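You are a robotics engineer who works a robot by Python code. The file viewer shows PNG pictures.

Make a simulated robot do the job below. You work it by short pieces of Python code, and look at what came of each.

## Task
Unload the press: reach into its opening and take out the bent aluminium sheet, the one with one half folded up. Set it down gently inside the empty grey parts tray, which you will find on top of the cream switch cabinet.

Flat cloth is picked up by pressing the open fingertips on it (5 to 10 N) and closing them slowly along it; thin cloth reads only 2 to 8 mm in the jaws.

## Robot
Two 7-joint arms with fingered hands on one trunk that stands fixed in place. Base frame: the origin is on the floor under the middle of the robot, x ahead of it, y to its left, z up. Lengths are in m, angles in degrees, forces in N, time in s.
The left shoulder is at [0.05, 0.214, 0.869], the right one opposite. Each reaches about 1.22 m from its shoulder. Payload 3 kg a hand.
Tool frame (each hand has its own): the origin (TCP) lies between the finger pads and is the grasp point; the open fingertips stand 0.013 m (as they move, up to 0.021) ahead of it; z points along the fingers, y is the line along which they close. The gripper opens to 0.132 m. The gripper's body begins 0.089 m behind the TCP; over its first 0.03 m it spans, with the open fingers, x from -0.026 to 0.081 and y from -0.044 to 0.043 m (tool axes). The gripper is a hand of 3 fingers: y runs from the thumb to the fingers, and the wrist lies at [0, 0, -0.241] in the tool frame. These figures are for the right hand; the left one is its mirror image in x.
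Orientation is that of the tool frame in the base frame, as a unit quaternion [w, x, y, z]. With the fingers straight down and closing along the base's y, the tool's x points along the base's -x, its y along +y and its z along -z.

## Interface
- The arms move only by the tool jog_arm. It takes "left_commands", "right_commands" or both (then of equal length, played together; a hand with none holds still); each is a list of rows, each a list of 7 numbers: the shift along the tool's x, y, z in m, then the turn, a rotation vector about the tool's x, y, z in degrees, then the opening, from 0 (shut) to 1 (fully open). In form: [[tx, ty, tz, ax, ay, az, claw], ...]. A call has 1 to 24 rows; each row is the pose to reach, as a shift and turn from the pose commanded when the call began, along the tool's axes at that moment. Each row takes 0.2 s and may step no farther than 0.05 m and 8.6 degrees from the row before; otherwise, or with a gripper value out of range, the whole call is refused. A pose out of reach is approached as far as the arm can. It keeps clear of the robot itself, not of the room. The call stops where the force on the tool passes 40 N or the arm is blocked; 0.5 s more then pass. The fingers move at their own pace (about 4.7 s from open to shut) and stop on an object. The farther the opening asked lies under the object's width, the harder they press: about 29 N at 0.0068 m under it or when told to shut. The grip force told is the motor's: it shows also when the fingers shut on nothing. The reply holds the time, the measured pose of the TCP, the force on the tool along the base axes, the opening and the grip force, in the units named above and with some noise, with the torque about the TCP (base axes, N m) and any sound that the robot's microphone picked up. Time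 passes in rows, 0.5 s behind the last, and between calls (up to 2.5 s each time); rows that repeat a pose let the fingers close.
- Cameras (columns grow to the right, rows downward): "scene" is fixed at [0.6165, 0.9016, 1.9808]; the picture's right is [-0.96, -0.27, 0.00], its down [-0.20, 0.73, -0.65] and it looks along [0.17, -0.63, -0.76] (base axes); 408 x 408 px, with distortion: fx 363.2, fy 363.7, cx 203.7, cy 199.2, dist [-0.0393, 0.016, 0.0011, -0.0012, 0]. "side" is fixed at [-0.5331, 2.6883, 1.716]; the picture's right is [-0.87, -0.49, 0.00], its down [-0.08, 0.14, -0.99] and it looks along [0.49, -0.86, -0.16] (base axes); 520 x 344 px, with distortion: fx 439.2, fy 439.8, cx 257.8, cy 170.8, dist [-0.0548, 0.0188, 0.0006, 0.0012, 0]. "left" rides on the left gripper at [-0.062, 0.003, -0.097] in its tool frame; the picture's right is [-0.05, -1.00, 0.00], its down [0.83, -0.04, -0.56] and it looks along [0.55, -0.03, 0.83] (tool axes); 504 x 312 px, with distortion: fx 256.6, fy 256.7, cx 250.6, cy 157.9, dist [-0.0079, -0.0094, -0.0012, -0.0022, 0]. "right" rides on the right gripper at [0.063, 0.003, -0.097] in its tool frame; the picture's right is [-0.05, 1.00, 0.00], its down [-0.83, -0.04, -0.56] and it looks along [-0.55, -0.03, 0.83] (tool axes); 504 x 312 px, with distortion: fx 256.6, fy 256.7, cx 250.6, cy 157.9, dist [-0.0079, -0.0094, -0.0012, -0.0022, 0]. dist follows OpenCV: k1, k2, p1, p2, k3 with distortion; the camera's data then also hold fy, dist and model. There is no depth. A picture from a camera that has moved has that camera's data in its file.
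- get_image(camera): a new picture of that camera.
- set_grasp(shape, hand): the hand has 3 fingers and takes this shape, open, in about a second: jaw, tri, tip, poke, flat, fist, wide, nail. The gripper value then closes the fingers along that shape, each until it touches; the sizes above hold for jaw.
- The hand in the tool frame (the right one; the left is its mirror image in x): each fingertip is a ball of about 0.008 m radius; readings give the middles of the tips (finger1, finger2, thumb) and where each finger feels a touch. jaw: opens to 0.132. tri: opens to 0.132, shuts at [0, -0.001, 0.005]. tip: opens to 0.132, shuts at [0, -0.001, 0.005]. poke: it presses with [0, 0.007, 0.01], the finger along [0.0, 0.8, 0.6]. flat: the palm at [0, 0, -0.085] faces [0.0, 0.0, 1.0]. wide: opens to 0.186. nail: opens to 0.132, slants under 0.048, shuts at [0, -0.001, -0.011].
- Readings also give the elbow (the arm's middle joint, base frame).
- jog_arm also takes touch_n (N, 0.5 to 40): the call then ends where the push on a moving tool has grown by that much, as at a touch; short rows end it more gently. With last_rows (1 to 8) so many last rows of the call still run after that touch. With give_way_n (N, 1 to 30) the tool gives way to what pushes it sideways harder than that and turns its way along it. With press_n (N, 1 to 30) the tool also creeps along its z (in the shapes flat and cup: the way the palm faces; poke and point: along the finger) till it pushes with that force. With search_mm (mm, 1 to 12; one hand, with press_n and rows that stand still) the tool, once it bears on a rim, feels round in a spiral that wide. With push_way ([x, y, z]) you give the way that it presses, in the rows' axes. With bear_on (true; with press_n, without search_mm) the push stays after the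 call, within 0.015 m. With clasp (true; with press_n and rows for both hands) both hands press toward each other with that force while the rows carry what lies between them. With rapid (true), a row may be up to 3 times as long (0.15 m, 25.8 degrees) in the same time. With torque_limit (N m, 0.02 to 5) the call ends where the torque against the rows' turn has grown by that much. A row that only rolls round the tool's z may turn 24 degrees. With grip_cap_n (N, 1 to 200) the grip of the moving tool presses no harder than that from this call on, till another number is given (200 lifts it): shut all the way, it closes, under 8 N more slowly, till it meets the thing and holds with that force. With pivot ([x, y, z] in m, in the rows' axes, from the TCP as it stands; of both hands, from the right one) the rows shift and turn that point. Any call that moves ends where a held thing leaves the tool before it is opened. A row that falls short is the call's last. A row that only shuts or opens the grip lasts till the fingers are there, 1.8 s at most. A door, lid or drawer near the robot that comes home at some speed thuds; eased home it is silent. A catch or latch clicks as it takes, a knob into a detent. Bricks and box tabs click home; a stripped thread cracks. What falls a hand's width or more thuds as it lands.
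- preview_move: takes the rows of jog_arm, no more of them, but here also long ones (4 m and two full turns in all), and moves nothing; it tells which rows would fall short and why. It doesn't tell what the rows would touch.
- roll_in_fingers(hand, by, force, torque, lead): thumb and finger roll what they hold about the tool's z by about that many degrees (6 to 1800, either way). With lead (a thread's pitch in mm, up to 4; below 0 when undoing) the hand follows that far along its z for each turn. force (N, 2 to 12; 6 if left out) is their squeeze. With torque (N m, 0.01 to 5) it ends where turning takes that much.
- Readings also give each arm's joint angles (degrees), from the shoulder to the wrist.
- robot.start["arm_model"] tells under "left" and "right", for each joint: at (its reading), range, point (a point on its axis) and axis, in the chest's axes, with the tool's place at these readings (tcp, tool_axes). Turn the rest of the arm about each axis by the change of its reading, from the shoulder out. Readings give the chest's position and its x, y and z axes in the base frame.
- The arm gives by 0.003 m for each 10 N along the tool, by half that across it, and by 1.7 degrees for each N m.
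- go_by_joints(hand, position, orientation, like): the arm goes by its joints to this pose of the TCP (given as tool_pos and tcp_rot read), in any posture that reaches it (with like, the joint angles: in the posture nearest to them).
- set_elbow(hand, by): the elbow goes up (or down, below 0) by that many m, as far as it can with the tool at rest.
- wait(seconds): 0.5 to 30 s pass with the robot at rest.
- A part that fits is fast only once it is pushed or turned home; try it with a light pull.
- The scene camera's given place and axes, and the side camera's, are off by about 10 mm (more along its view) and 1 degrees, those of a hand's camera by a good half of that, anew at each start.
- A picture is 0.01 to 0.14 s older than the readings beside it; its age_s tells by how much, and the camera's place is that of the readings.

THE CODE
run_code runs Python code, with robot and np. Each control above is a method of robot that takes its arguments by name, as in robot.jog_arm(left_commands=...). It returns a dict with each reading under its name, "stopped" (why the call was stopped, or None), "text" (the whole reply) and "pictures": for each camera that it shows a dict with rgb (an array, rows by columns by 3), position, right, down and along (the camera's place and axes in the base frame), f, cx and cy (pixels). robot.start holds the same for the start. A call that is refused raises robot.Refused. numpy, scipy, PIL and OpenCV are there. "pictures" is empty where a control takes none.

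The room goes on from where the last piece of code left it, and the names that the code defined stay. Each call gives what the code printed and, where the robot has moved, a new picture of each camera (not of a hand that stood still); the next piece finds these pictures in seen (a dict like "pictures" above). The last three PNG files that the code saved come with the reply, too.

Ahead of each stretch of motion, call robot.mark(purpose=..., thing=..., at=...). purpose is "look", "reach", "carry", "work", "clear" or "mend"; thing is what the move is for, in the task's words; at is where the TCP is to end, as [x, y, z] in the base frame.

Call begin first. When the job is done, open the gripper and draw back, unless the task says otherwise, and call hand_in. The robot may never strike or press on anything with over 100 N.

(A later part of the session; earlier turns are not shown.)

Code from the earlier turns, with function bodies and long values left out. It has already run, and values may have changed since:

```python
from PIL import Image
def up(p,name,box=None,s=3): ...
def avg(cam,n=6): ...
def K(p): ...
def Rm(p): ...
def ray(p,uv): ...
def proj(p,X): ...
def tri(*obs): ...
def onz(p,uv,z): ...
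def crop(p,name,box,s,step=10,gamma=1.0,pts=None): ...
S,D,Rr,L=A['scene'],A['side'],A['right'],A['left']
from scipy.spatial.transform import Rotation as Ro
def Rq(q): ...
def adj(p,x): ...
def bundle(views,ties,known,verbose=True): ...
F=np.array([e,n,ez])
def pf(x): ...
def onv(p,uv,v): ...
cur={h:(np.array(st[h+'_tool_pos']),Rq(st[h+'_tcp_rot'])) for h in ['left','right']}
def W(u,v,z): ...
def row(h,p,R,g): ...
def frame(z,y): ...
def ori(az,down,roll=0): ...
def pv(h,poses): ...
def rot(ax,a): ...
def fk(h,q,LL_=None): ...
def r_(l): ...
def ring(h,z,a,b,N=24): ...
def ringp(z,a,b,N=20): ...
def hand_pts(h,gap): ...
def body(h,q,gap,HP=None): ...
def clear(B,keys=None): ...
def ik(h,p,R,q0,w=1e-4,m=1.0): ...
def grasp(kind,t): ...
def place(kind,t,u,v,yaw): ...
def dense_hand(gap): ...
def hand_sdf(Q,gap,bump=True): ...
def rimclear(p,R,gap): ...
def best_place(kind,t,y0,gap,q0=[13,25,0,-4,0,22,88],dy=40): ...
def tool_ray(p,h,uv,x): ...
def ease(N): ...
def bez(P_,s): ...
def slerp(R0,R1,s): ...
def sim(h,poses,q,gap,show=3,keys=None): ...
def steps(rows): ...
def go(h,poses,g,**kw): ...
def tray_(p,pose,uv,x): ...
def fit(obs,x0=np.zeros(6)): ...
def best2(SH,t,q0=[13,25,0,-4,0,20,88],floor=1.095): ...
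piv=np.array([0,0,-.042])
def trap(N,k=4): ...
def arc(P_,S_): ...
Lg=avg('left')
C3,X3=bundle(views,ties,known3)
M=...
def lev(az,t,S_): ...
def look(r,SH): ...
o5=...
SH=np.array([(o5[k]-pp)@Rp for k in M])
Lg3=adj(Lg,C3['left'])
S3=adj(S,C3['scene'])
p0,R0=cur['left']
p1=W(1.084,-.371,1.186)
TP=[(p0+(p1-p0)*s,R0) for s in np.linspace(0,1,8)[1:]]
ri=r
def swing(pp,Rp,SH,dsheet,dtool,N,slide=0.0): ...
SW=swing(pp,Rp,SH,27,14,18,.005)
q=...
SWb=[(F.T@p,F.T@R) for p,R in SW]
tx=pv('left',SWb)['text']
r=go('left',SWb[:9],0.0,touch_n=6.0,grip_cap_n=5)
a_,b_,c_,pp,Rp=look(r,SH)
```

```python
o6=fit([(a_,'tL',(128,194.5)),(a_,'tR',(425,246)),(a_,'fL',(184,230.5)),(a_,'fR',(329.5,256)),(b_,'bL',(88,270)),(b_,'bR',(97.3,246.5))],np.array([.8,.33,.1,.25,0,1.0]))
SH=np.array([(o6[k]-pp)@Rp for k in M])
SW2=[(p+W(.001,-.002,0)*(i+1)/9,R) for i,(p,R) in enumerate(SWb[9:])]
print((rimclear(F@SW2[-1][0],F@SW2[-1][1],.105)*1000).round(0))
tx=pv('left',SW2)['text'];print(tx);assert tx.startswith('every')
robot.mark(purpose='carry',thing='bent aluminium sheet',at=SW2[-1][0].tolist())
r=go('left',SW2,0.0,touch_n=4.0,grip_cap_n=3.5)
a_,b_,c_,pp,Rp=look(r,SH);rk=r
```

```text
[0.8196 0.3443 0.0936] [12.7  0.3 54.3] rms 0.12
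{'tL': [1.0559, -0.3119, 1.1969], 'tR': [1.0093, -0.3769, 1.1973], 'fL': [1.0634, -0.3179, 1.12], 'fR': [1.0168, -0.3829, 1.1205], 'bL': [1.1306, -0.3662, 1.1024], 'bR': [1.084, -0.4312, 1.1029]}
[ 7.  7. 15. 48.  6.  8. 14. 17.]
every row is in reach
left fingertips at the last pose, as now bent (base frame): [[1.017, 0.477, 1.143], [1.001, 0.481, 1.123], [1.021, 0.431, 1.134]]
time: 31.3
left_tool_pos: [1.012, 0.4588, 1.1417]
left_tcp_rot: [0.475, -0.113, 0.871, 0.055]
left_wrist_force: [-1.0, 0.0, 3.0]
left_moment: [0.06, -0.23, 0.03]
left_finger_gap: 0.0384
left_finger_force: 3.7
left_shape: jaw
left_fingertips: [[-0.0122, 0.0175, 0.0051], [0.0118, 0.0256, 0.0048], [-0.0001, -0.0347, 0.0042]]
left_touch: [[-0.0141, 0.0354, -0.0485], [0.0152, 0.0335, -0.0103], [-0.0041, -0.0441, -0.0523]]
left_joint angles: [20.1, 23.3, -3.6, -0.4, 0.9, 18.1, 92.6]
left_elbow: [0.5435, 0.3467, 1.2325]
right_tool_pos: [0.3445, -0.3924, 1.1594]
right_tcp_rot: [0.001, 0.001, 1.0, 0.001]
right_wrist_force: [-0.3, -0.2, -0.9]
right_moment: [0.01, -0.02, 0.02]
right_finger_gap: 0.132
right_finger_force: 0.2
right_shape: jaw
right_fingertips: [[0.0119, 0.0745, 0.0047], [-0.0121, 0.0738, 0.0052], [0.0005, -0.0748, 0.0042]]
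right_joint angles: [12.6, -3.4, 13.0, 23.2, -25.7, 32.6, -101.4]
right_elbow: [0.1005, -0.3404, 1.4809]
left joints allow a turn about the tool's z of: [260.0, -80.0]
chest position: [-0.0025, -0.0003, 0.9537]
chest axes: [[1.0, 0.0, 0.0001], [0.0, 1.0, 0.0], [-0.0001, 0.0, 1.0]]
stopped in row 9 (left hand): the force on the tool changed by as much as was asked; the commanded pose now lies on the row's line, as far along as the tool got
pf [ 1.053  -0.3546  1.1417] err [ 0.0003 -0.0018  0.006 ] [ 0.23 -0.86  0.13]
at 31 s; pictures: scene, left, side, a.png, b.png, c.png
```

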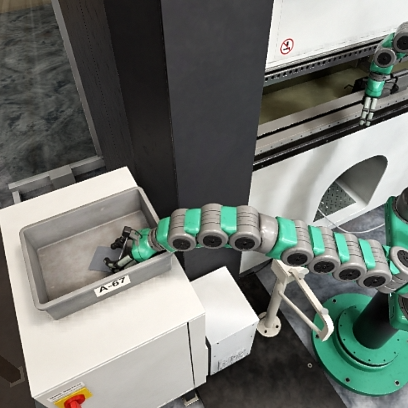

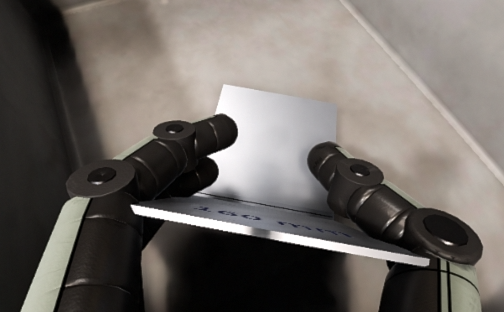

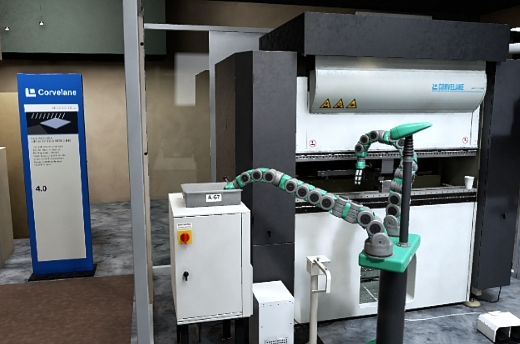

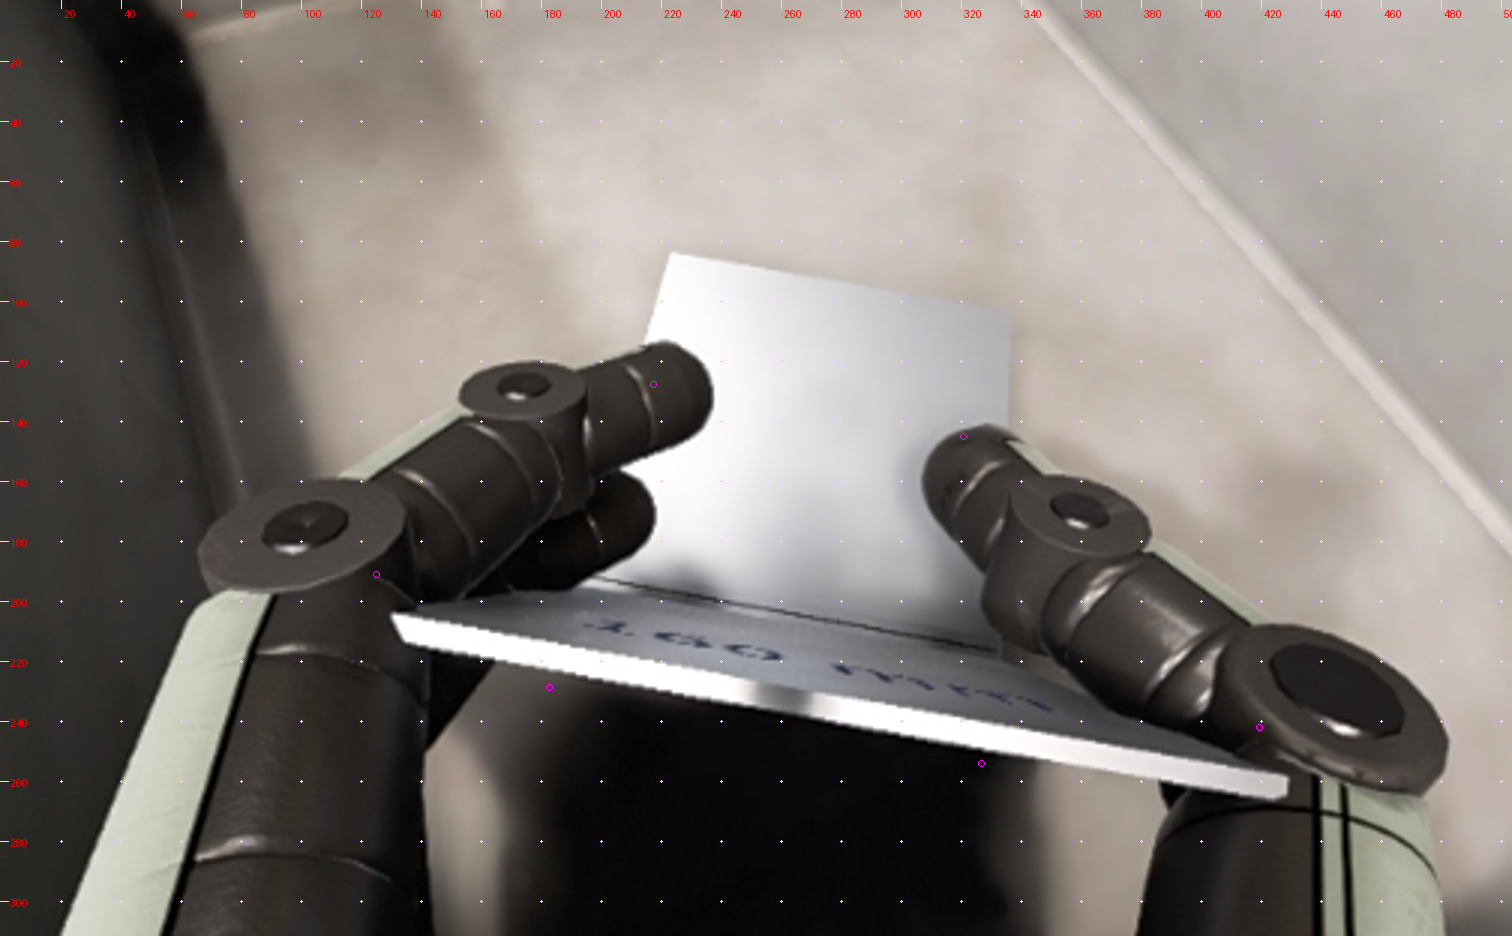

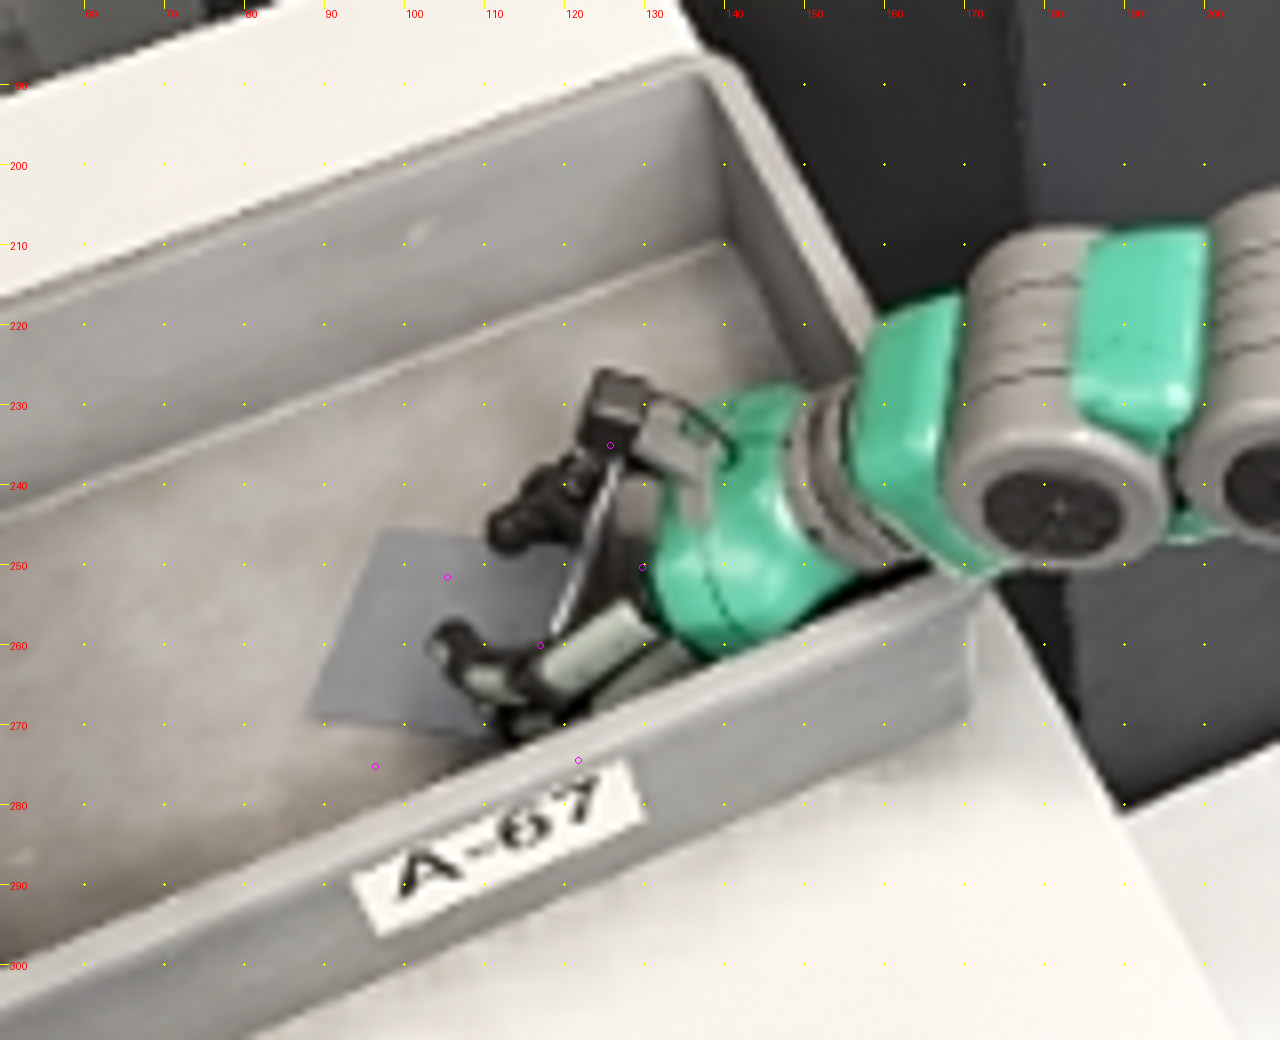

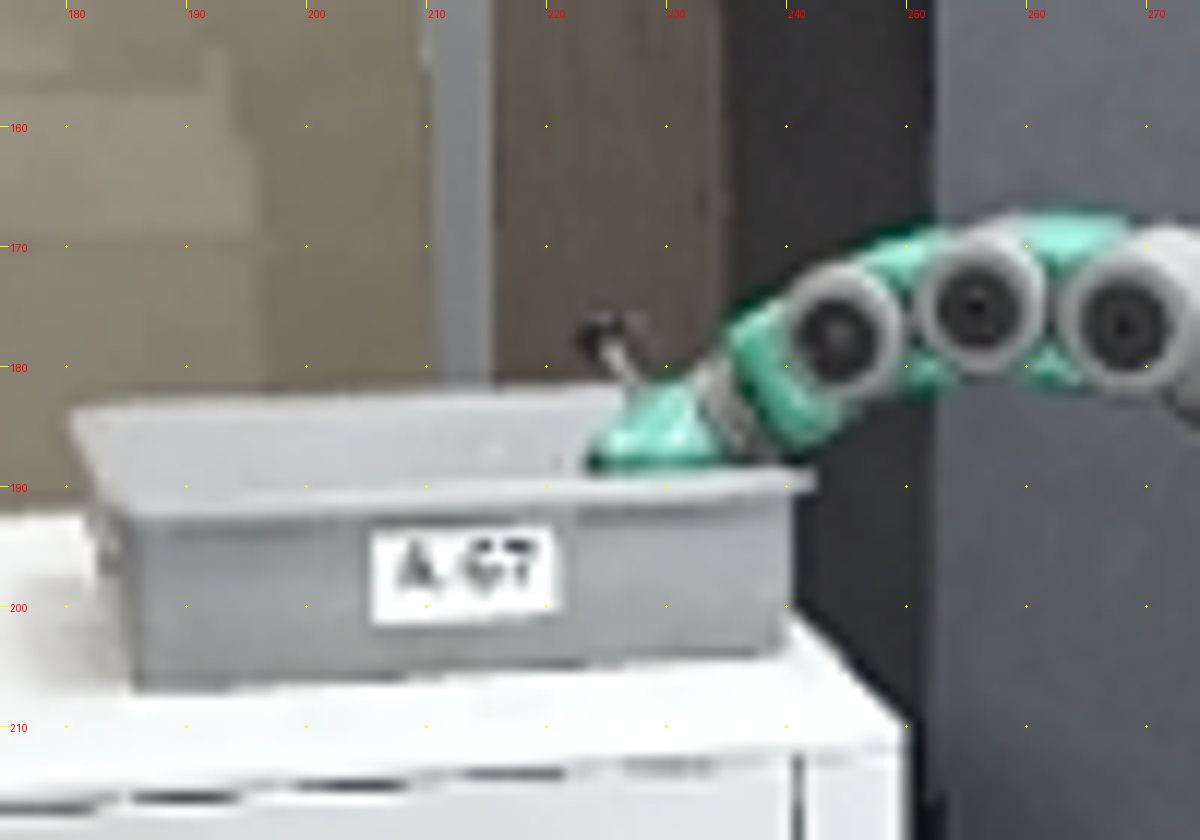

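```python
o7=fit([(a_,'tR',(429,266)),(a_,'bL',(223,83.3)),(a_,'bR',(336.5,103.5)),(b_,'bL',(87.7,269)),(b_,'bR',(97,245.5))],np.array([.8,.33,.08,.05,0,1.0]))
assert max(o7['fL'][2],o7['fR'][2])<1.108
p0,R0=cur['left']
robot.mark(purpose='clear',thing='bent aluminium sheet',at=p0.tolist())
r=go('left',[cur['left']]*3,0.8)
a_,b_,c_,pp,Rp=look(r,SH);rl=r
```

```text
[0.818  0.3426 0.08  ] [ 2.8  0.3 53.6] rms 0.18
{'tL': [1.0441, -0.306, 1.1804], 'tR': [0.9966, -0.3704, 1.1809], 'fL': [1.062, -0.3197, 1.1063], 'fR': [1.0146, -0.3841, 1.1067], 'bL': [1.1301, -0.3698, 1.1031], 'bR': [1.0826, -0.4342, 1.1035]}
time: 33.5
left_tool_pos: [1.012, 0.4588, 1.1416]
left_tcp_rot: [0.473, -0.112, 0.872, 0.055]
left_wrist_force: [0.7, 0.2, -1.1]
left_mean force: [-0.28, -0.04, 0.76]
left_moment: [0.01, 0.01, -0.01]
left_finger_gap: 0.1056
left_finger_force: 0.0
left_shape: jaw
left_fingertips: [[-0.0118, 0.0607, 0.0048], [0.0123, 0.0599, 0.0048], [-0.0004, -0.0622, 0.0039]]
left_joint angles: [19.9, 23.6, -3.5, -1.0, 0.8, 18.7, 92.5]
left_elbow: [0.5421, 0.3465, 1.2294]
right_tool_pos: [0.3445, -0.3924, 1.1593]
right_tcp_rot: [0.001, 0.001, 1.0, 0.001]
right_wrist_force: [0.0, -0.2, 0.7]
right_mean force: [0.02, 0.0, 0.07]
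right_moment: [0.01, -0.01, 0.03]
right_finger_gap: 0.132
right_finger_force: 0.0
right_shape: jaw
right_fingertips: [[0.0119, 0.0745, 0.0047], [-0.0121, 0.0738, 0.0052], [0.0005, -0.0748, 0.0042]]
right_joint angles: [12.6, -3.4, 13.0, 23.2, -25.7, 32.6, -101.4]
right_elbow: [0.1005, -0.3404, 1.4809]
left joints allow a turn about the tool's z of: [260.0, -80.0]
chest position: [-0.0024, -0.0003, 0.9537]
chest axes: [[1.0, 0.0, 0.0], [0.0, 1.0, 0.0], [0.0, 0.0, 1.0]]
pf [ 1.053  -0.3546  1.1416] err [ 0.      0.     -0.0001] [0.03 0.25 0.13]
at 34 s; pictures: scene, left, side, a.png, b.png, c.png
```

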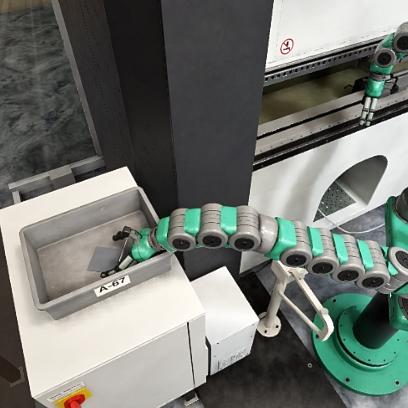

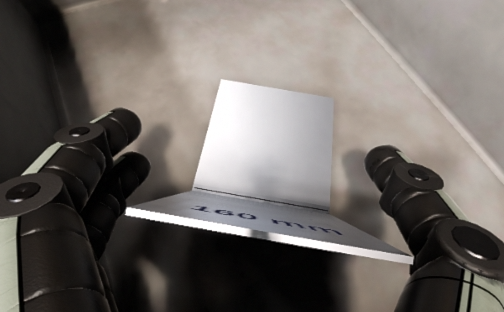

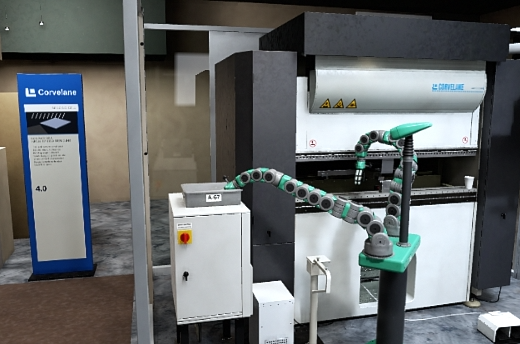

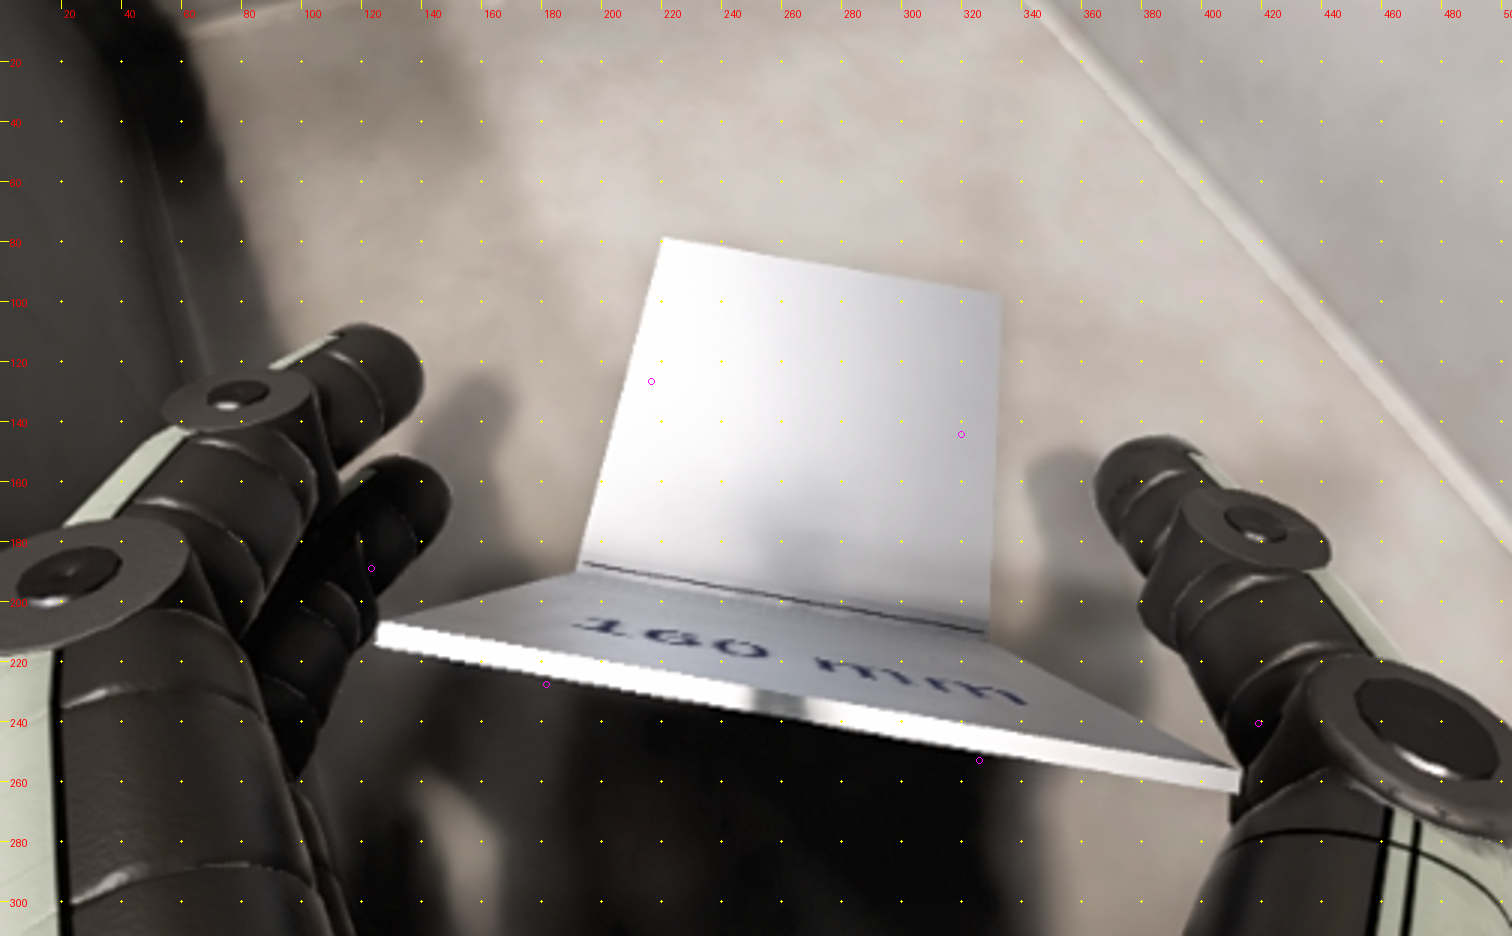

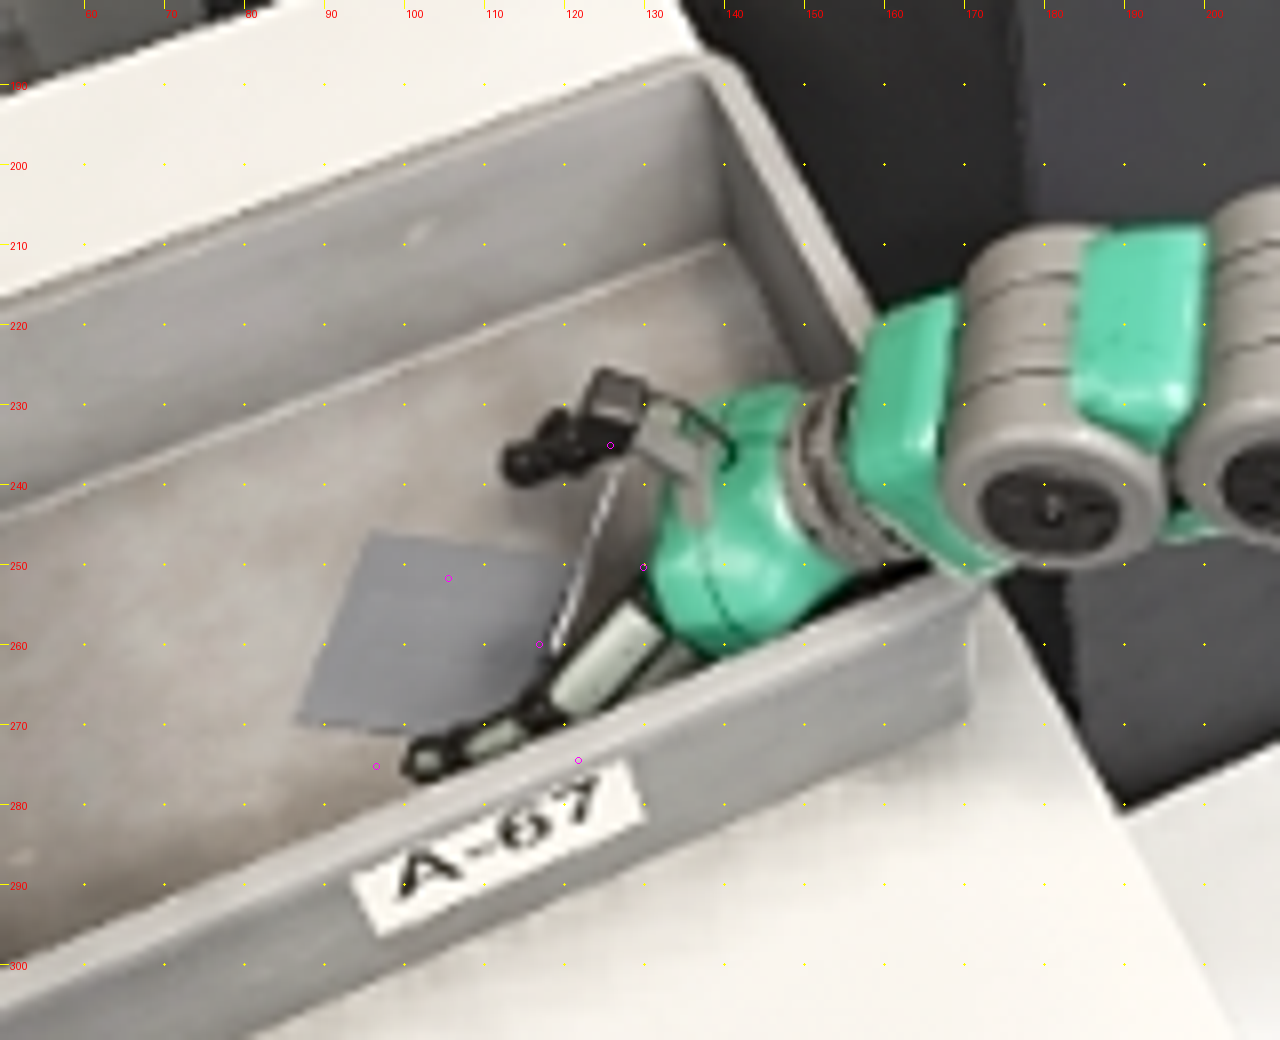

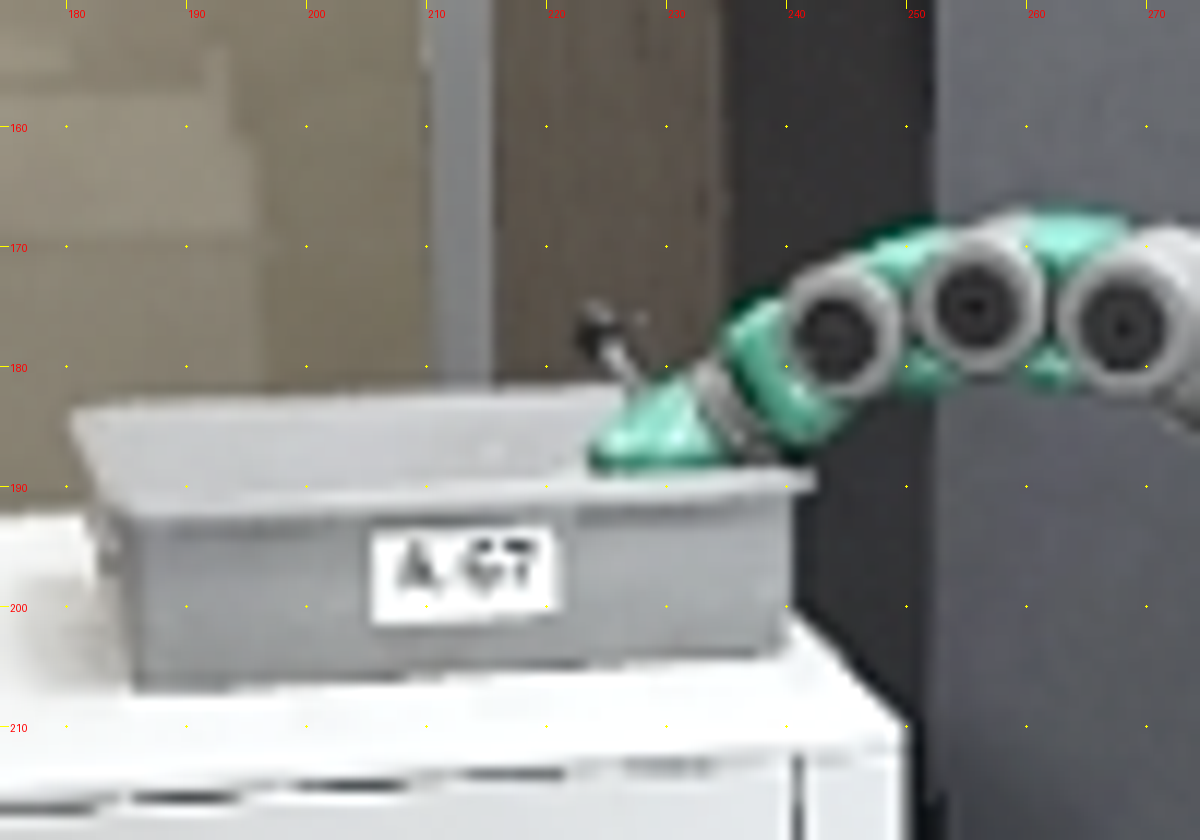

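```python
p0,R0=cur['left'];pp0=F@p0;bk=-(F@R0)[:,2]*[1,1,0];bk/=np.linalg.norm(bk)
S_=trap(14,4.5)
pe=pp0+bk*.22+[0,0,.2]
UP=[(F.T@p,slerp(R0,F.T@ori(-29.5,26),s)) for p,s in zip(arc([pp0,pp0+bk*.04+[0,0,.15],pe],S_),S_)]
cl=[round(float(rimclear(F@p,F@R,.115).min()),3) for p,R in UP];print(cl)
tx=pv('left',UP)['text'];print(tx);assert tx.startswith('every') and min(cl)>.005
robot.mark(purpose='clear',thing='bent aluminium sheet',at=UP[-1][0].tolist())
r=go('left',UP,0.8)
Sz=avg('scene');Lz=avg('left');Dz=avg('side')
up(Sz,'a.png',s=3);up(Lz,'b.png',s=2)
Image.fromarray(np.hstack([S['rgb'],np.clip(abs(Sz['rgb'].astype(int)-S['rgb'])*3,0,255).astype(np.uint8)])).resize((1632,816)).save('c.png')
```

```text
[0.007, 0.005, 0.004, 0.003, 0.009, 0.029, 0.052, 0.072, 0.091, 0.108, 0.12, 0.129, 0.134, 0.136]
every row is in reach
left fingertips at the last pose, as now bent (base frame): [[0.795, 0.468, 1.351], [0.785, 0.465, 1.329], [0.818, 0.347, 1.34]]
Traceback (most recent call last):
  File "code39", line 7, in <module>
    tx=pv('left',UP)['text'];print(tx);assert tx.startswith('every') and min(cl)>.005
                                              ^^^^^^^^^^^^^^^^^^^^^^^^^^^^^^^^^^^^^^^
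AssertionError
at 34 s; pictures: scene, side
```

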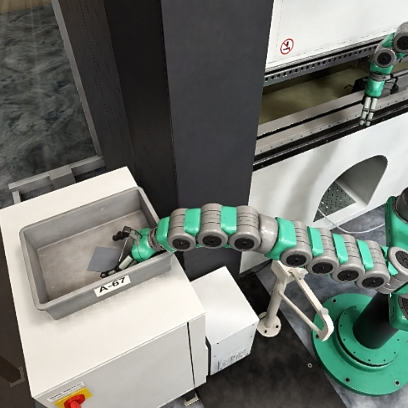

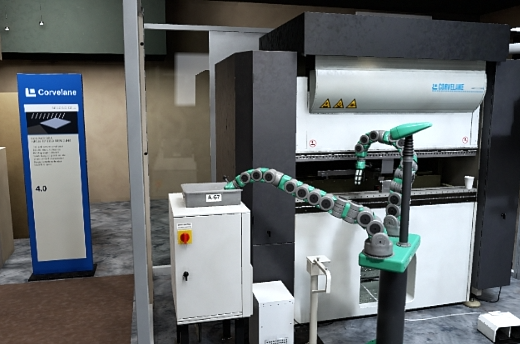

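```python
pts_=arc([pp0,pp0+[0,-.002,.09],pp0+bk*.04+[0,-.005,.19],pe],S_)
UP=[(F.T@p,slerp(R0,F.T@ori(-29.5,24),min(1,(p[2]-pp0[2])/.11))) for p in pts_]
cl=[round(float(rimclear(F@p,F@R,.115).min()),3) for p,R in UP];print(cl)
tx=pv('left',UP)['text'];print(tx);assert tx.startswith('every') and min(cl)>.005
robot.mark(purpose='clear',thing='bent aluminium sheet',at=UP[-1][0].tolist())
r=go('left',UP,0.8)
Sz=avg('scene');Lz=avg('left');Dz=avg('side')
up(Sz,'a.png',s=3);up(Lz,'b.png',s=2)
Image.fromarray(np.hstack([S['rgb'],np.clip(abs(Sz['rgb'].astype(int)-S['rgb'])*3,0,255).astype(np.uint8)])).resize((1632,816)).save('c.png')
```

```text
[0.007, 0.008, 0.008, 0.012, 0.027, 0.05, 0.072, 0.091, 0.106, 0.118, 0.126, 0.131, 0.135, 0.136]
every row is in reach
left fingertips at the last pose, as now bent (base frame): [[0.795, 0.468, 1.351], [0.785, 0.465, 1.329], [0.818, 0.347, 1.34]]
time: 36.6
left_tool_pos: [0.8004, 0.4045, 1.3441]
left_tcp_rot: [0.538, -0.1, 0.835, 0.066]
left_wrist_force: [0.2, 0.1, 0.3]
left_moment: [0.01, -0.01, -0.01]
left_finger_gap: 0.1056
left_finger_force: 0.1
left_shape: jaw
left_fingertips: [[-0.0118, 0.0607, 0.0048], [0.0123, 0.0599, 0.0048], [-0.0004, -0.0622, 0.0039]]
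left_joint angles: [17.1, 5.9, -1.6, 16.8, 6.9, 9.8, 85.6]
left_elbow: [0.3093, 0.2729, 1.4535]
right_tool_pos: [0.3445, -0.3925, 1.1594]
right_tcp_rot: [0.001, 0.001, 1.0, 0.001]
right_wrist_force: [0.2, 0.3, 0.1]
right_moment: [0.0, 0.0, 0.02]
right_finger_gap: 0.132
right_finger_force: 0.1
right_shape: jaw
right_fingertips: [[0.0119, 0.0745, 0.0047], [-0.0121, 0.0738, 0.0052], [0.0005, -0.0748, 0.0042]]
right_joint angles: [12.6, -3.4, 13.0, 23.2, -25.7, 32.6, -101.4]
right_elbow: [0.1005, -0.3404, 1.4809]
left joints allow a turn about the tool's z of: [280.0, -100.0]
chest position: [-0.0024, -0.0003, 0.9537]
chest axes: [[1.0, 0.0, 0.0], [0.0, 1.0, 0.0], [0.0, 0.0, 1.0]]
pf [ 0.8612 -0.25    1.3441] err [ 0.0006 -0.0021  0.0024] [-0.29  0.39  0.03]
at 37 s; pictures: scene, left, side, a.png, b.png, c.png
```

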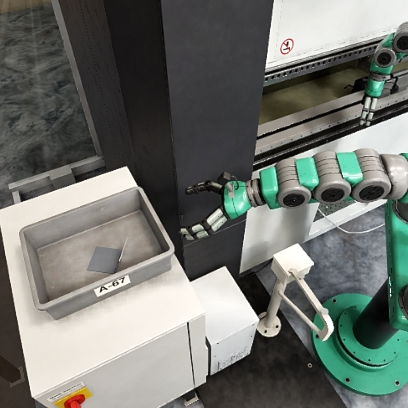

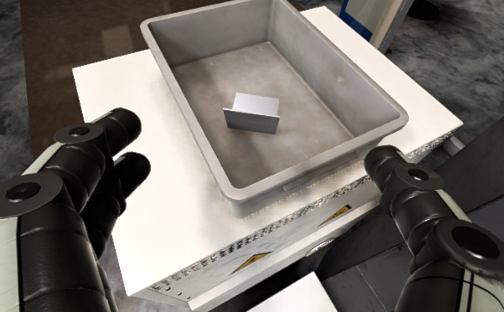

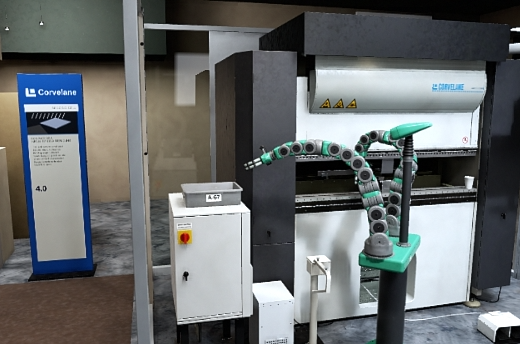

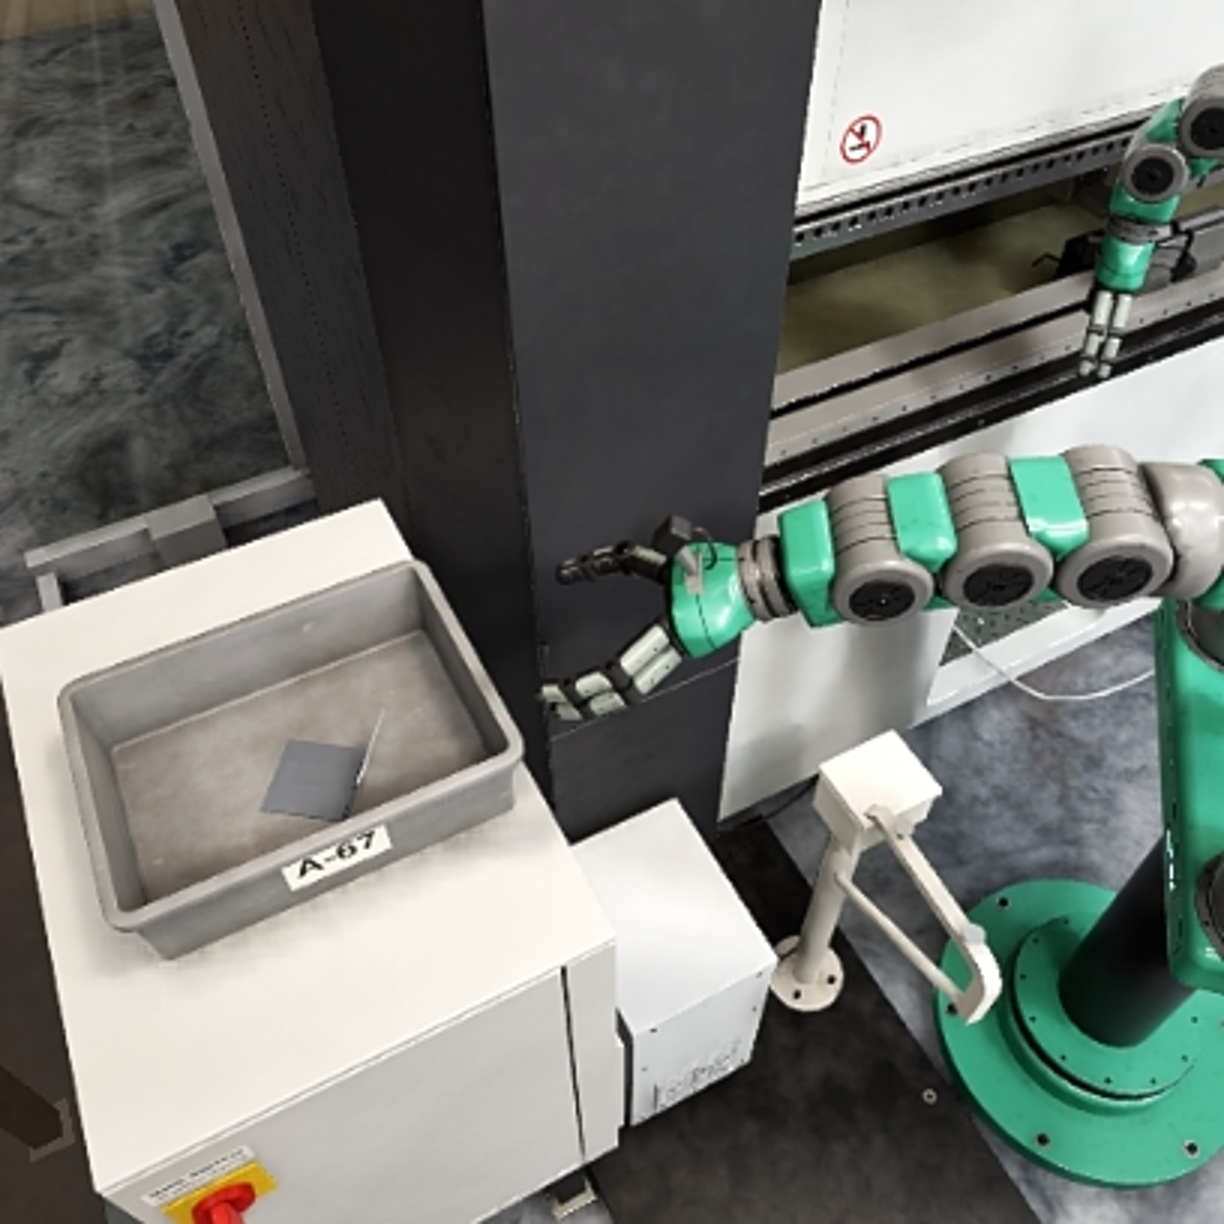

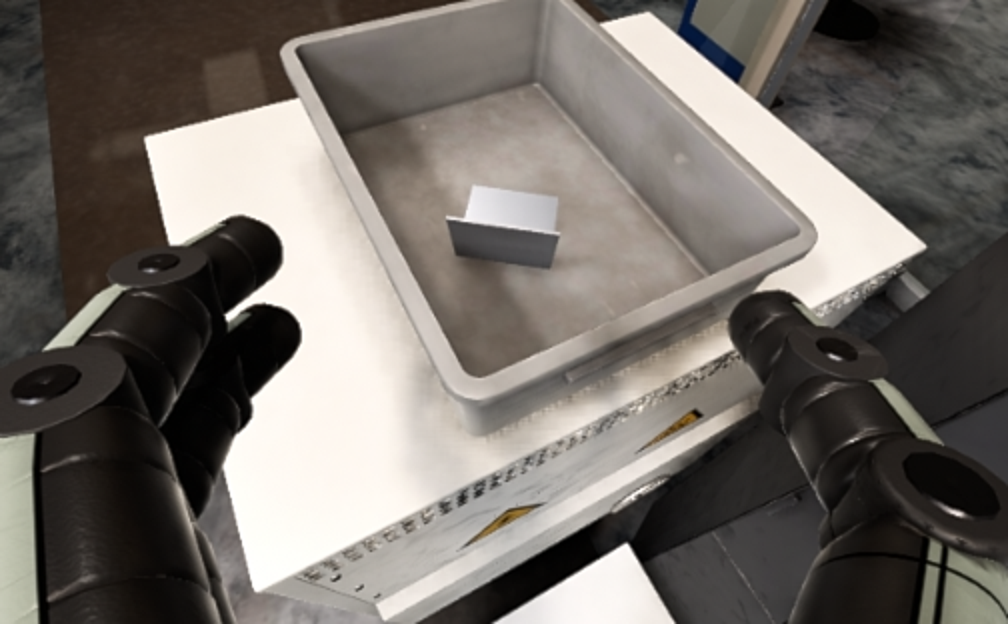

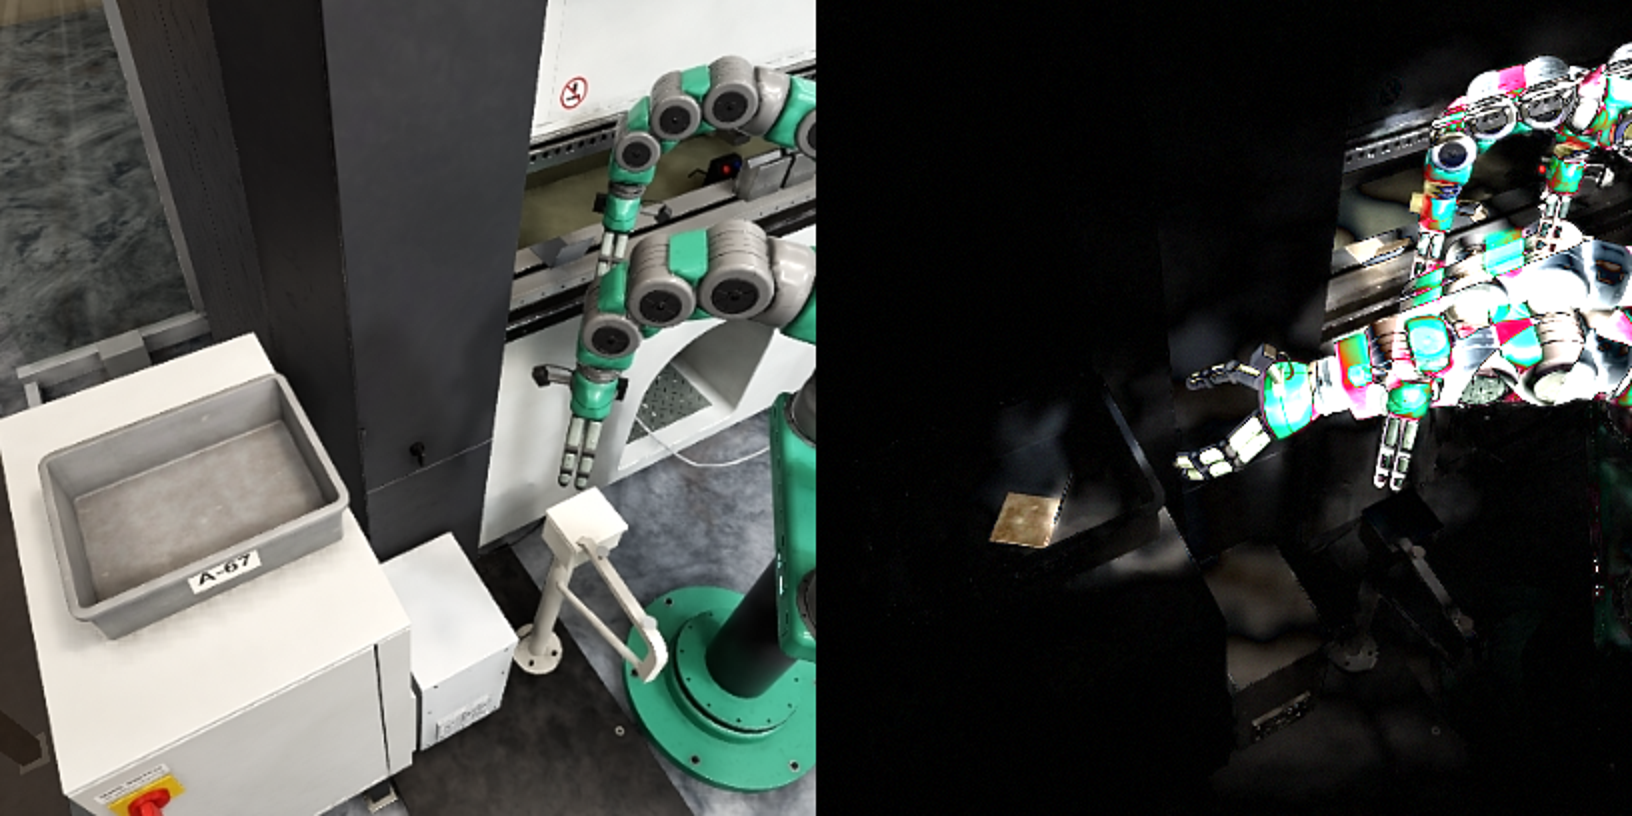

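Request:
hand_in()

```text
Handed in.
```

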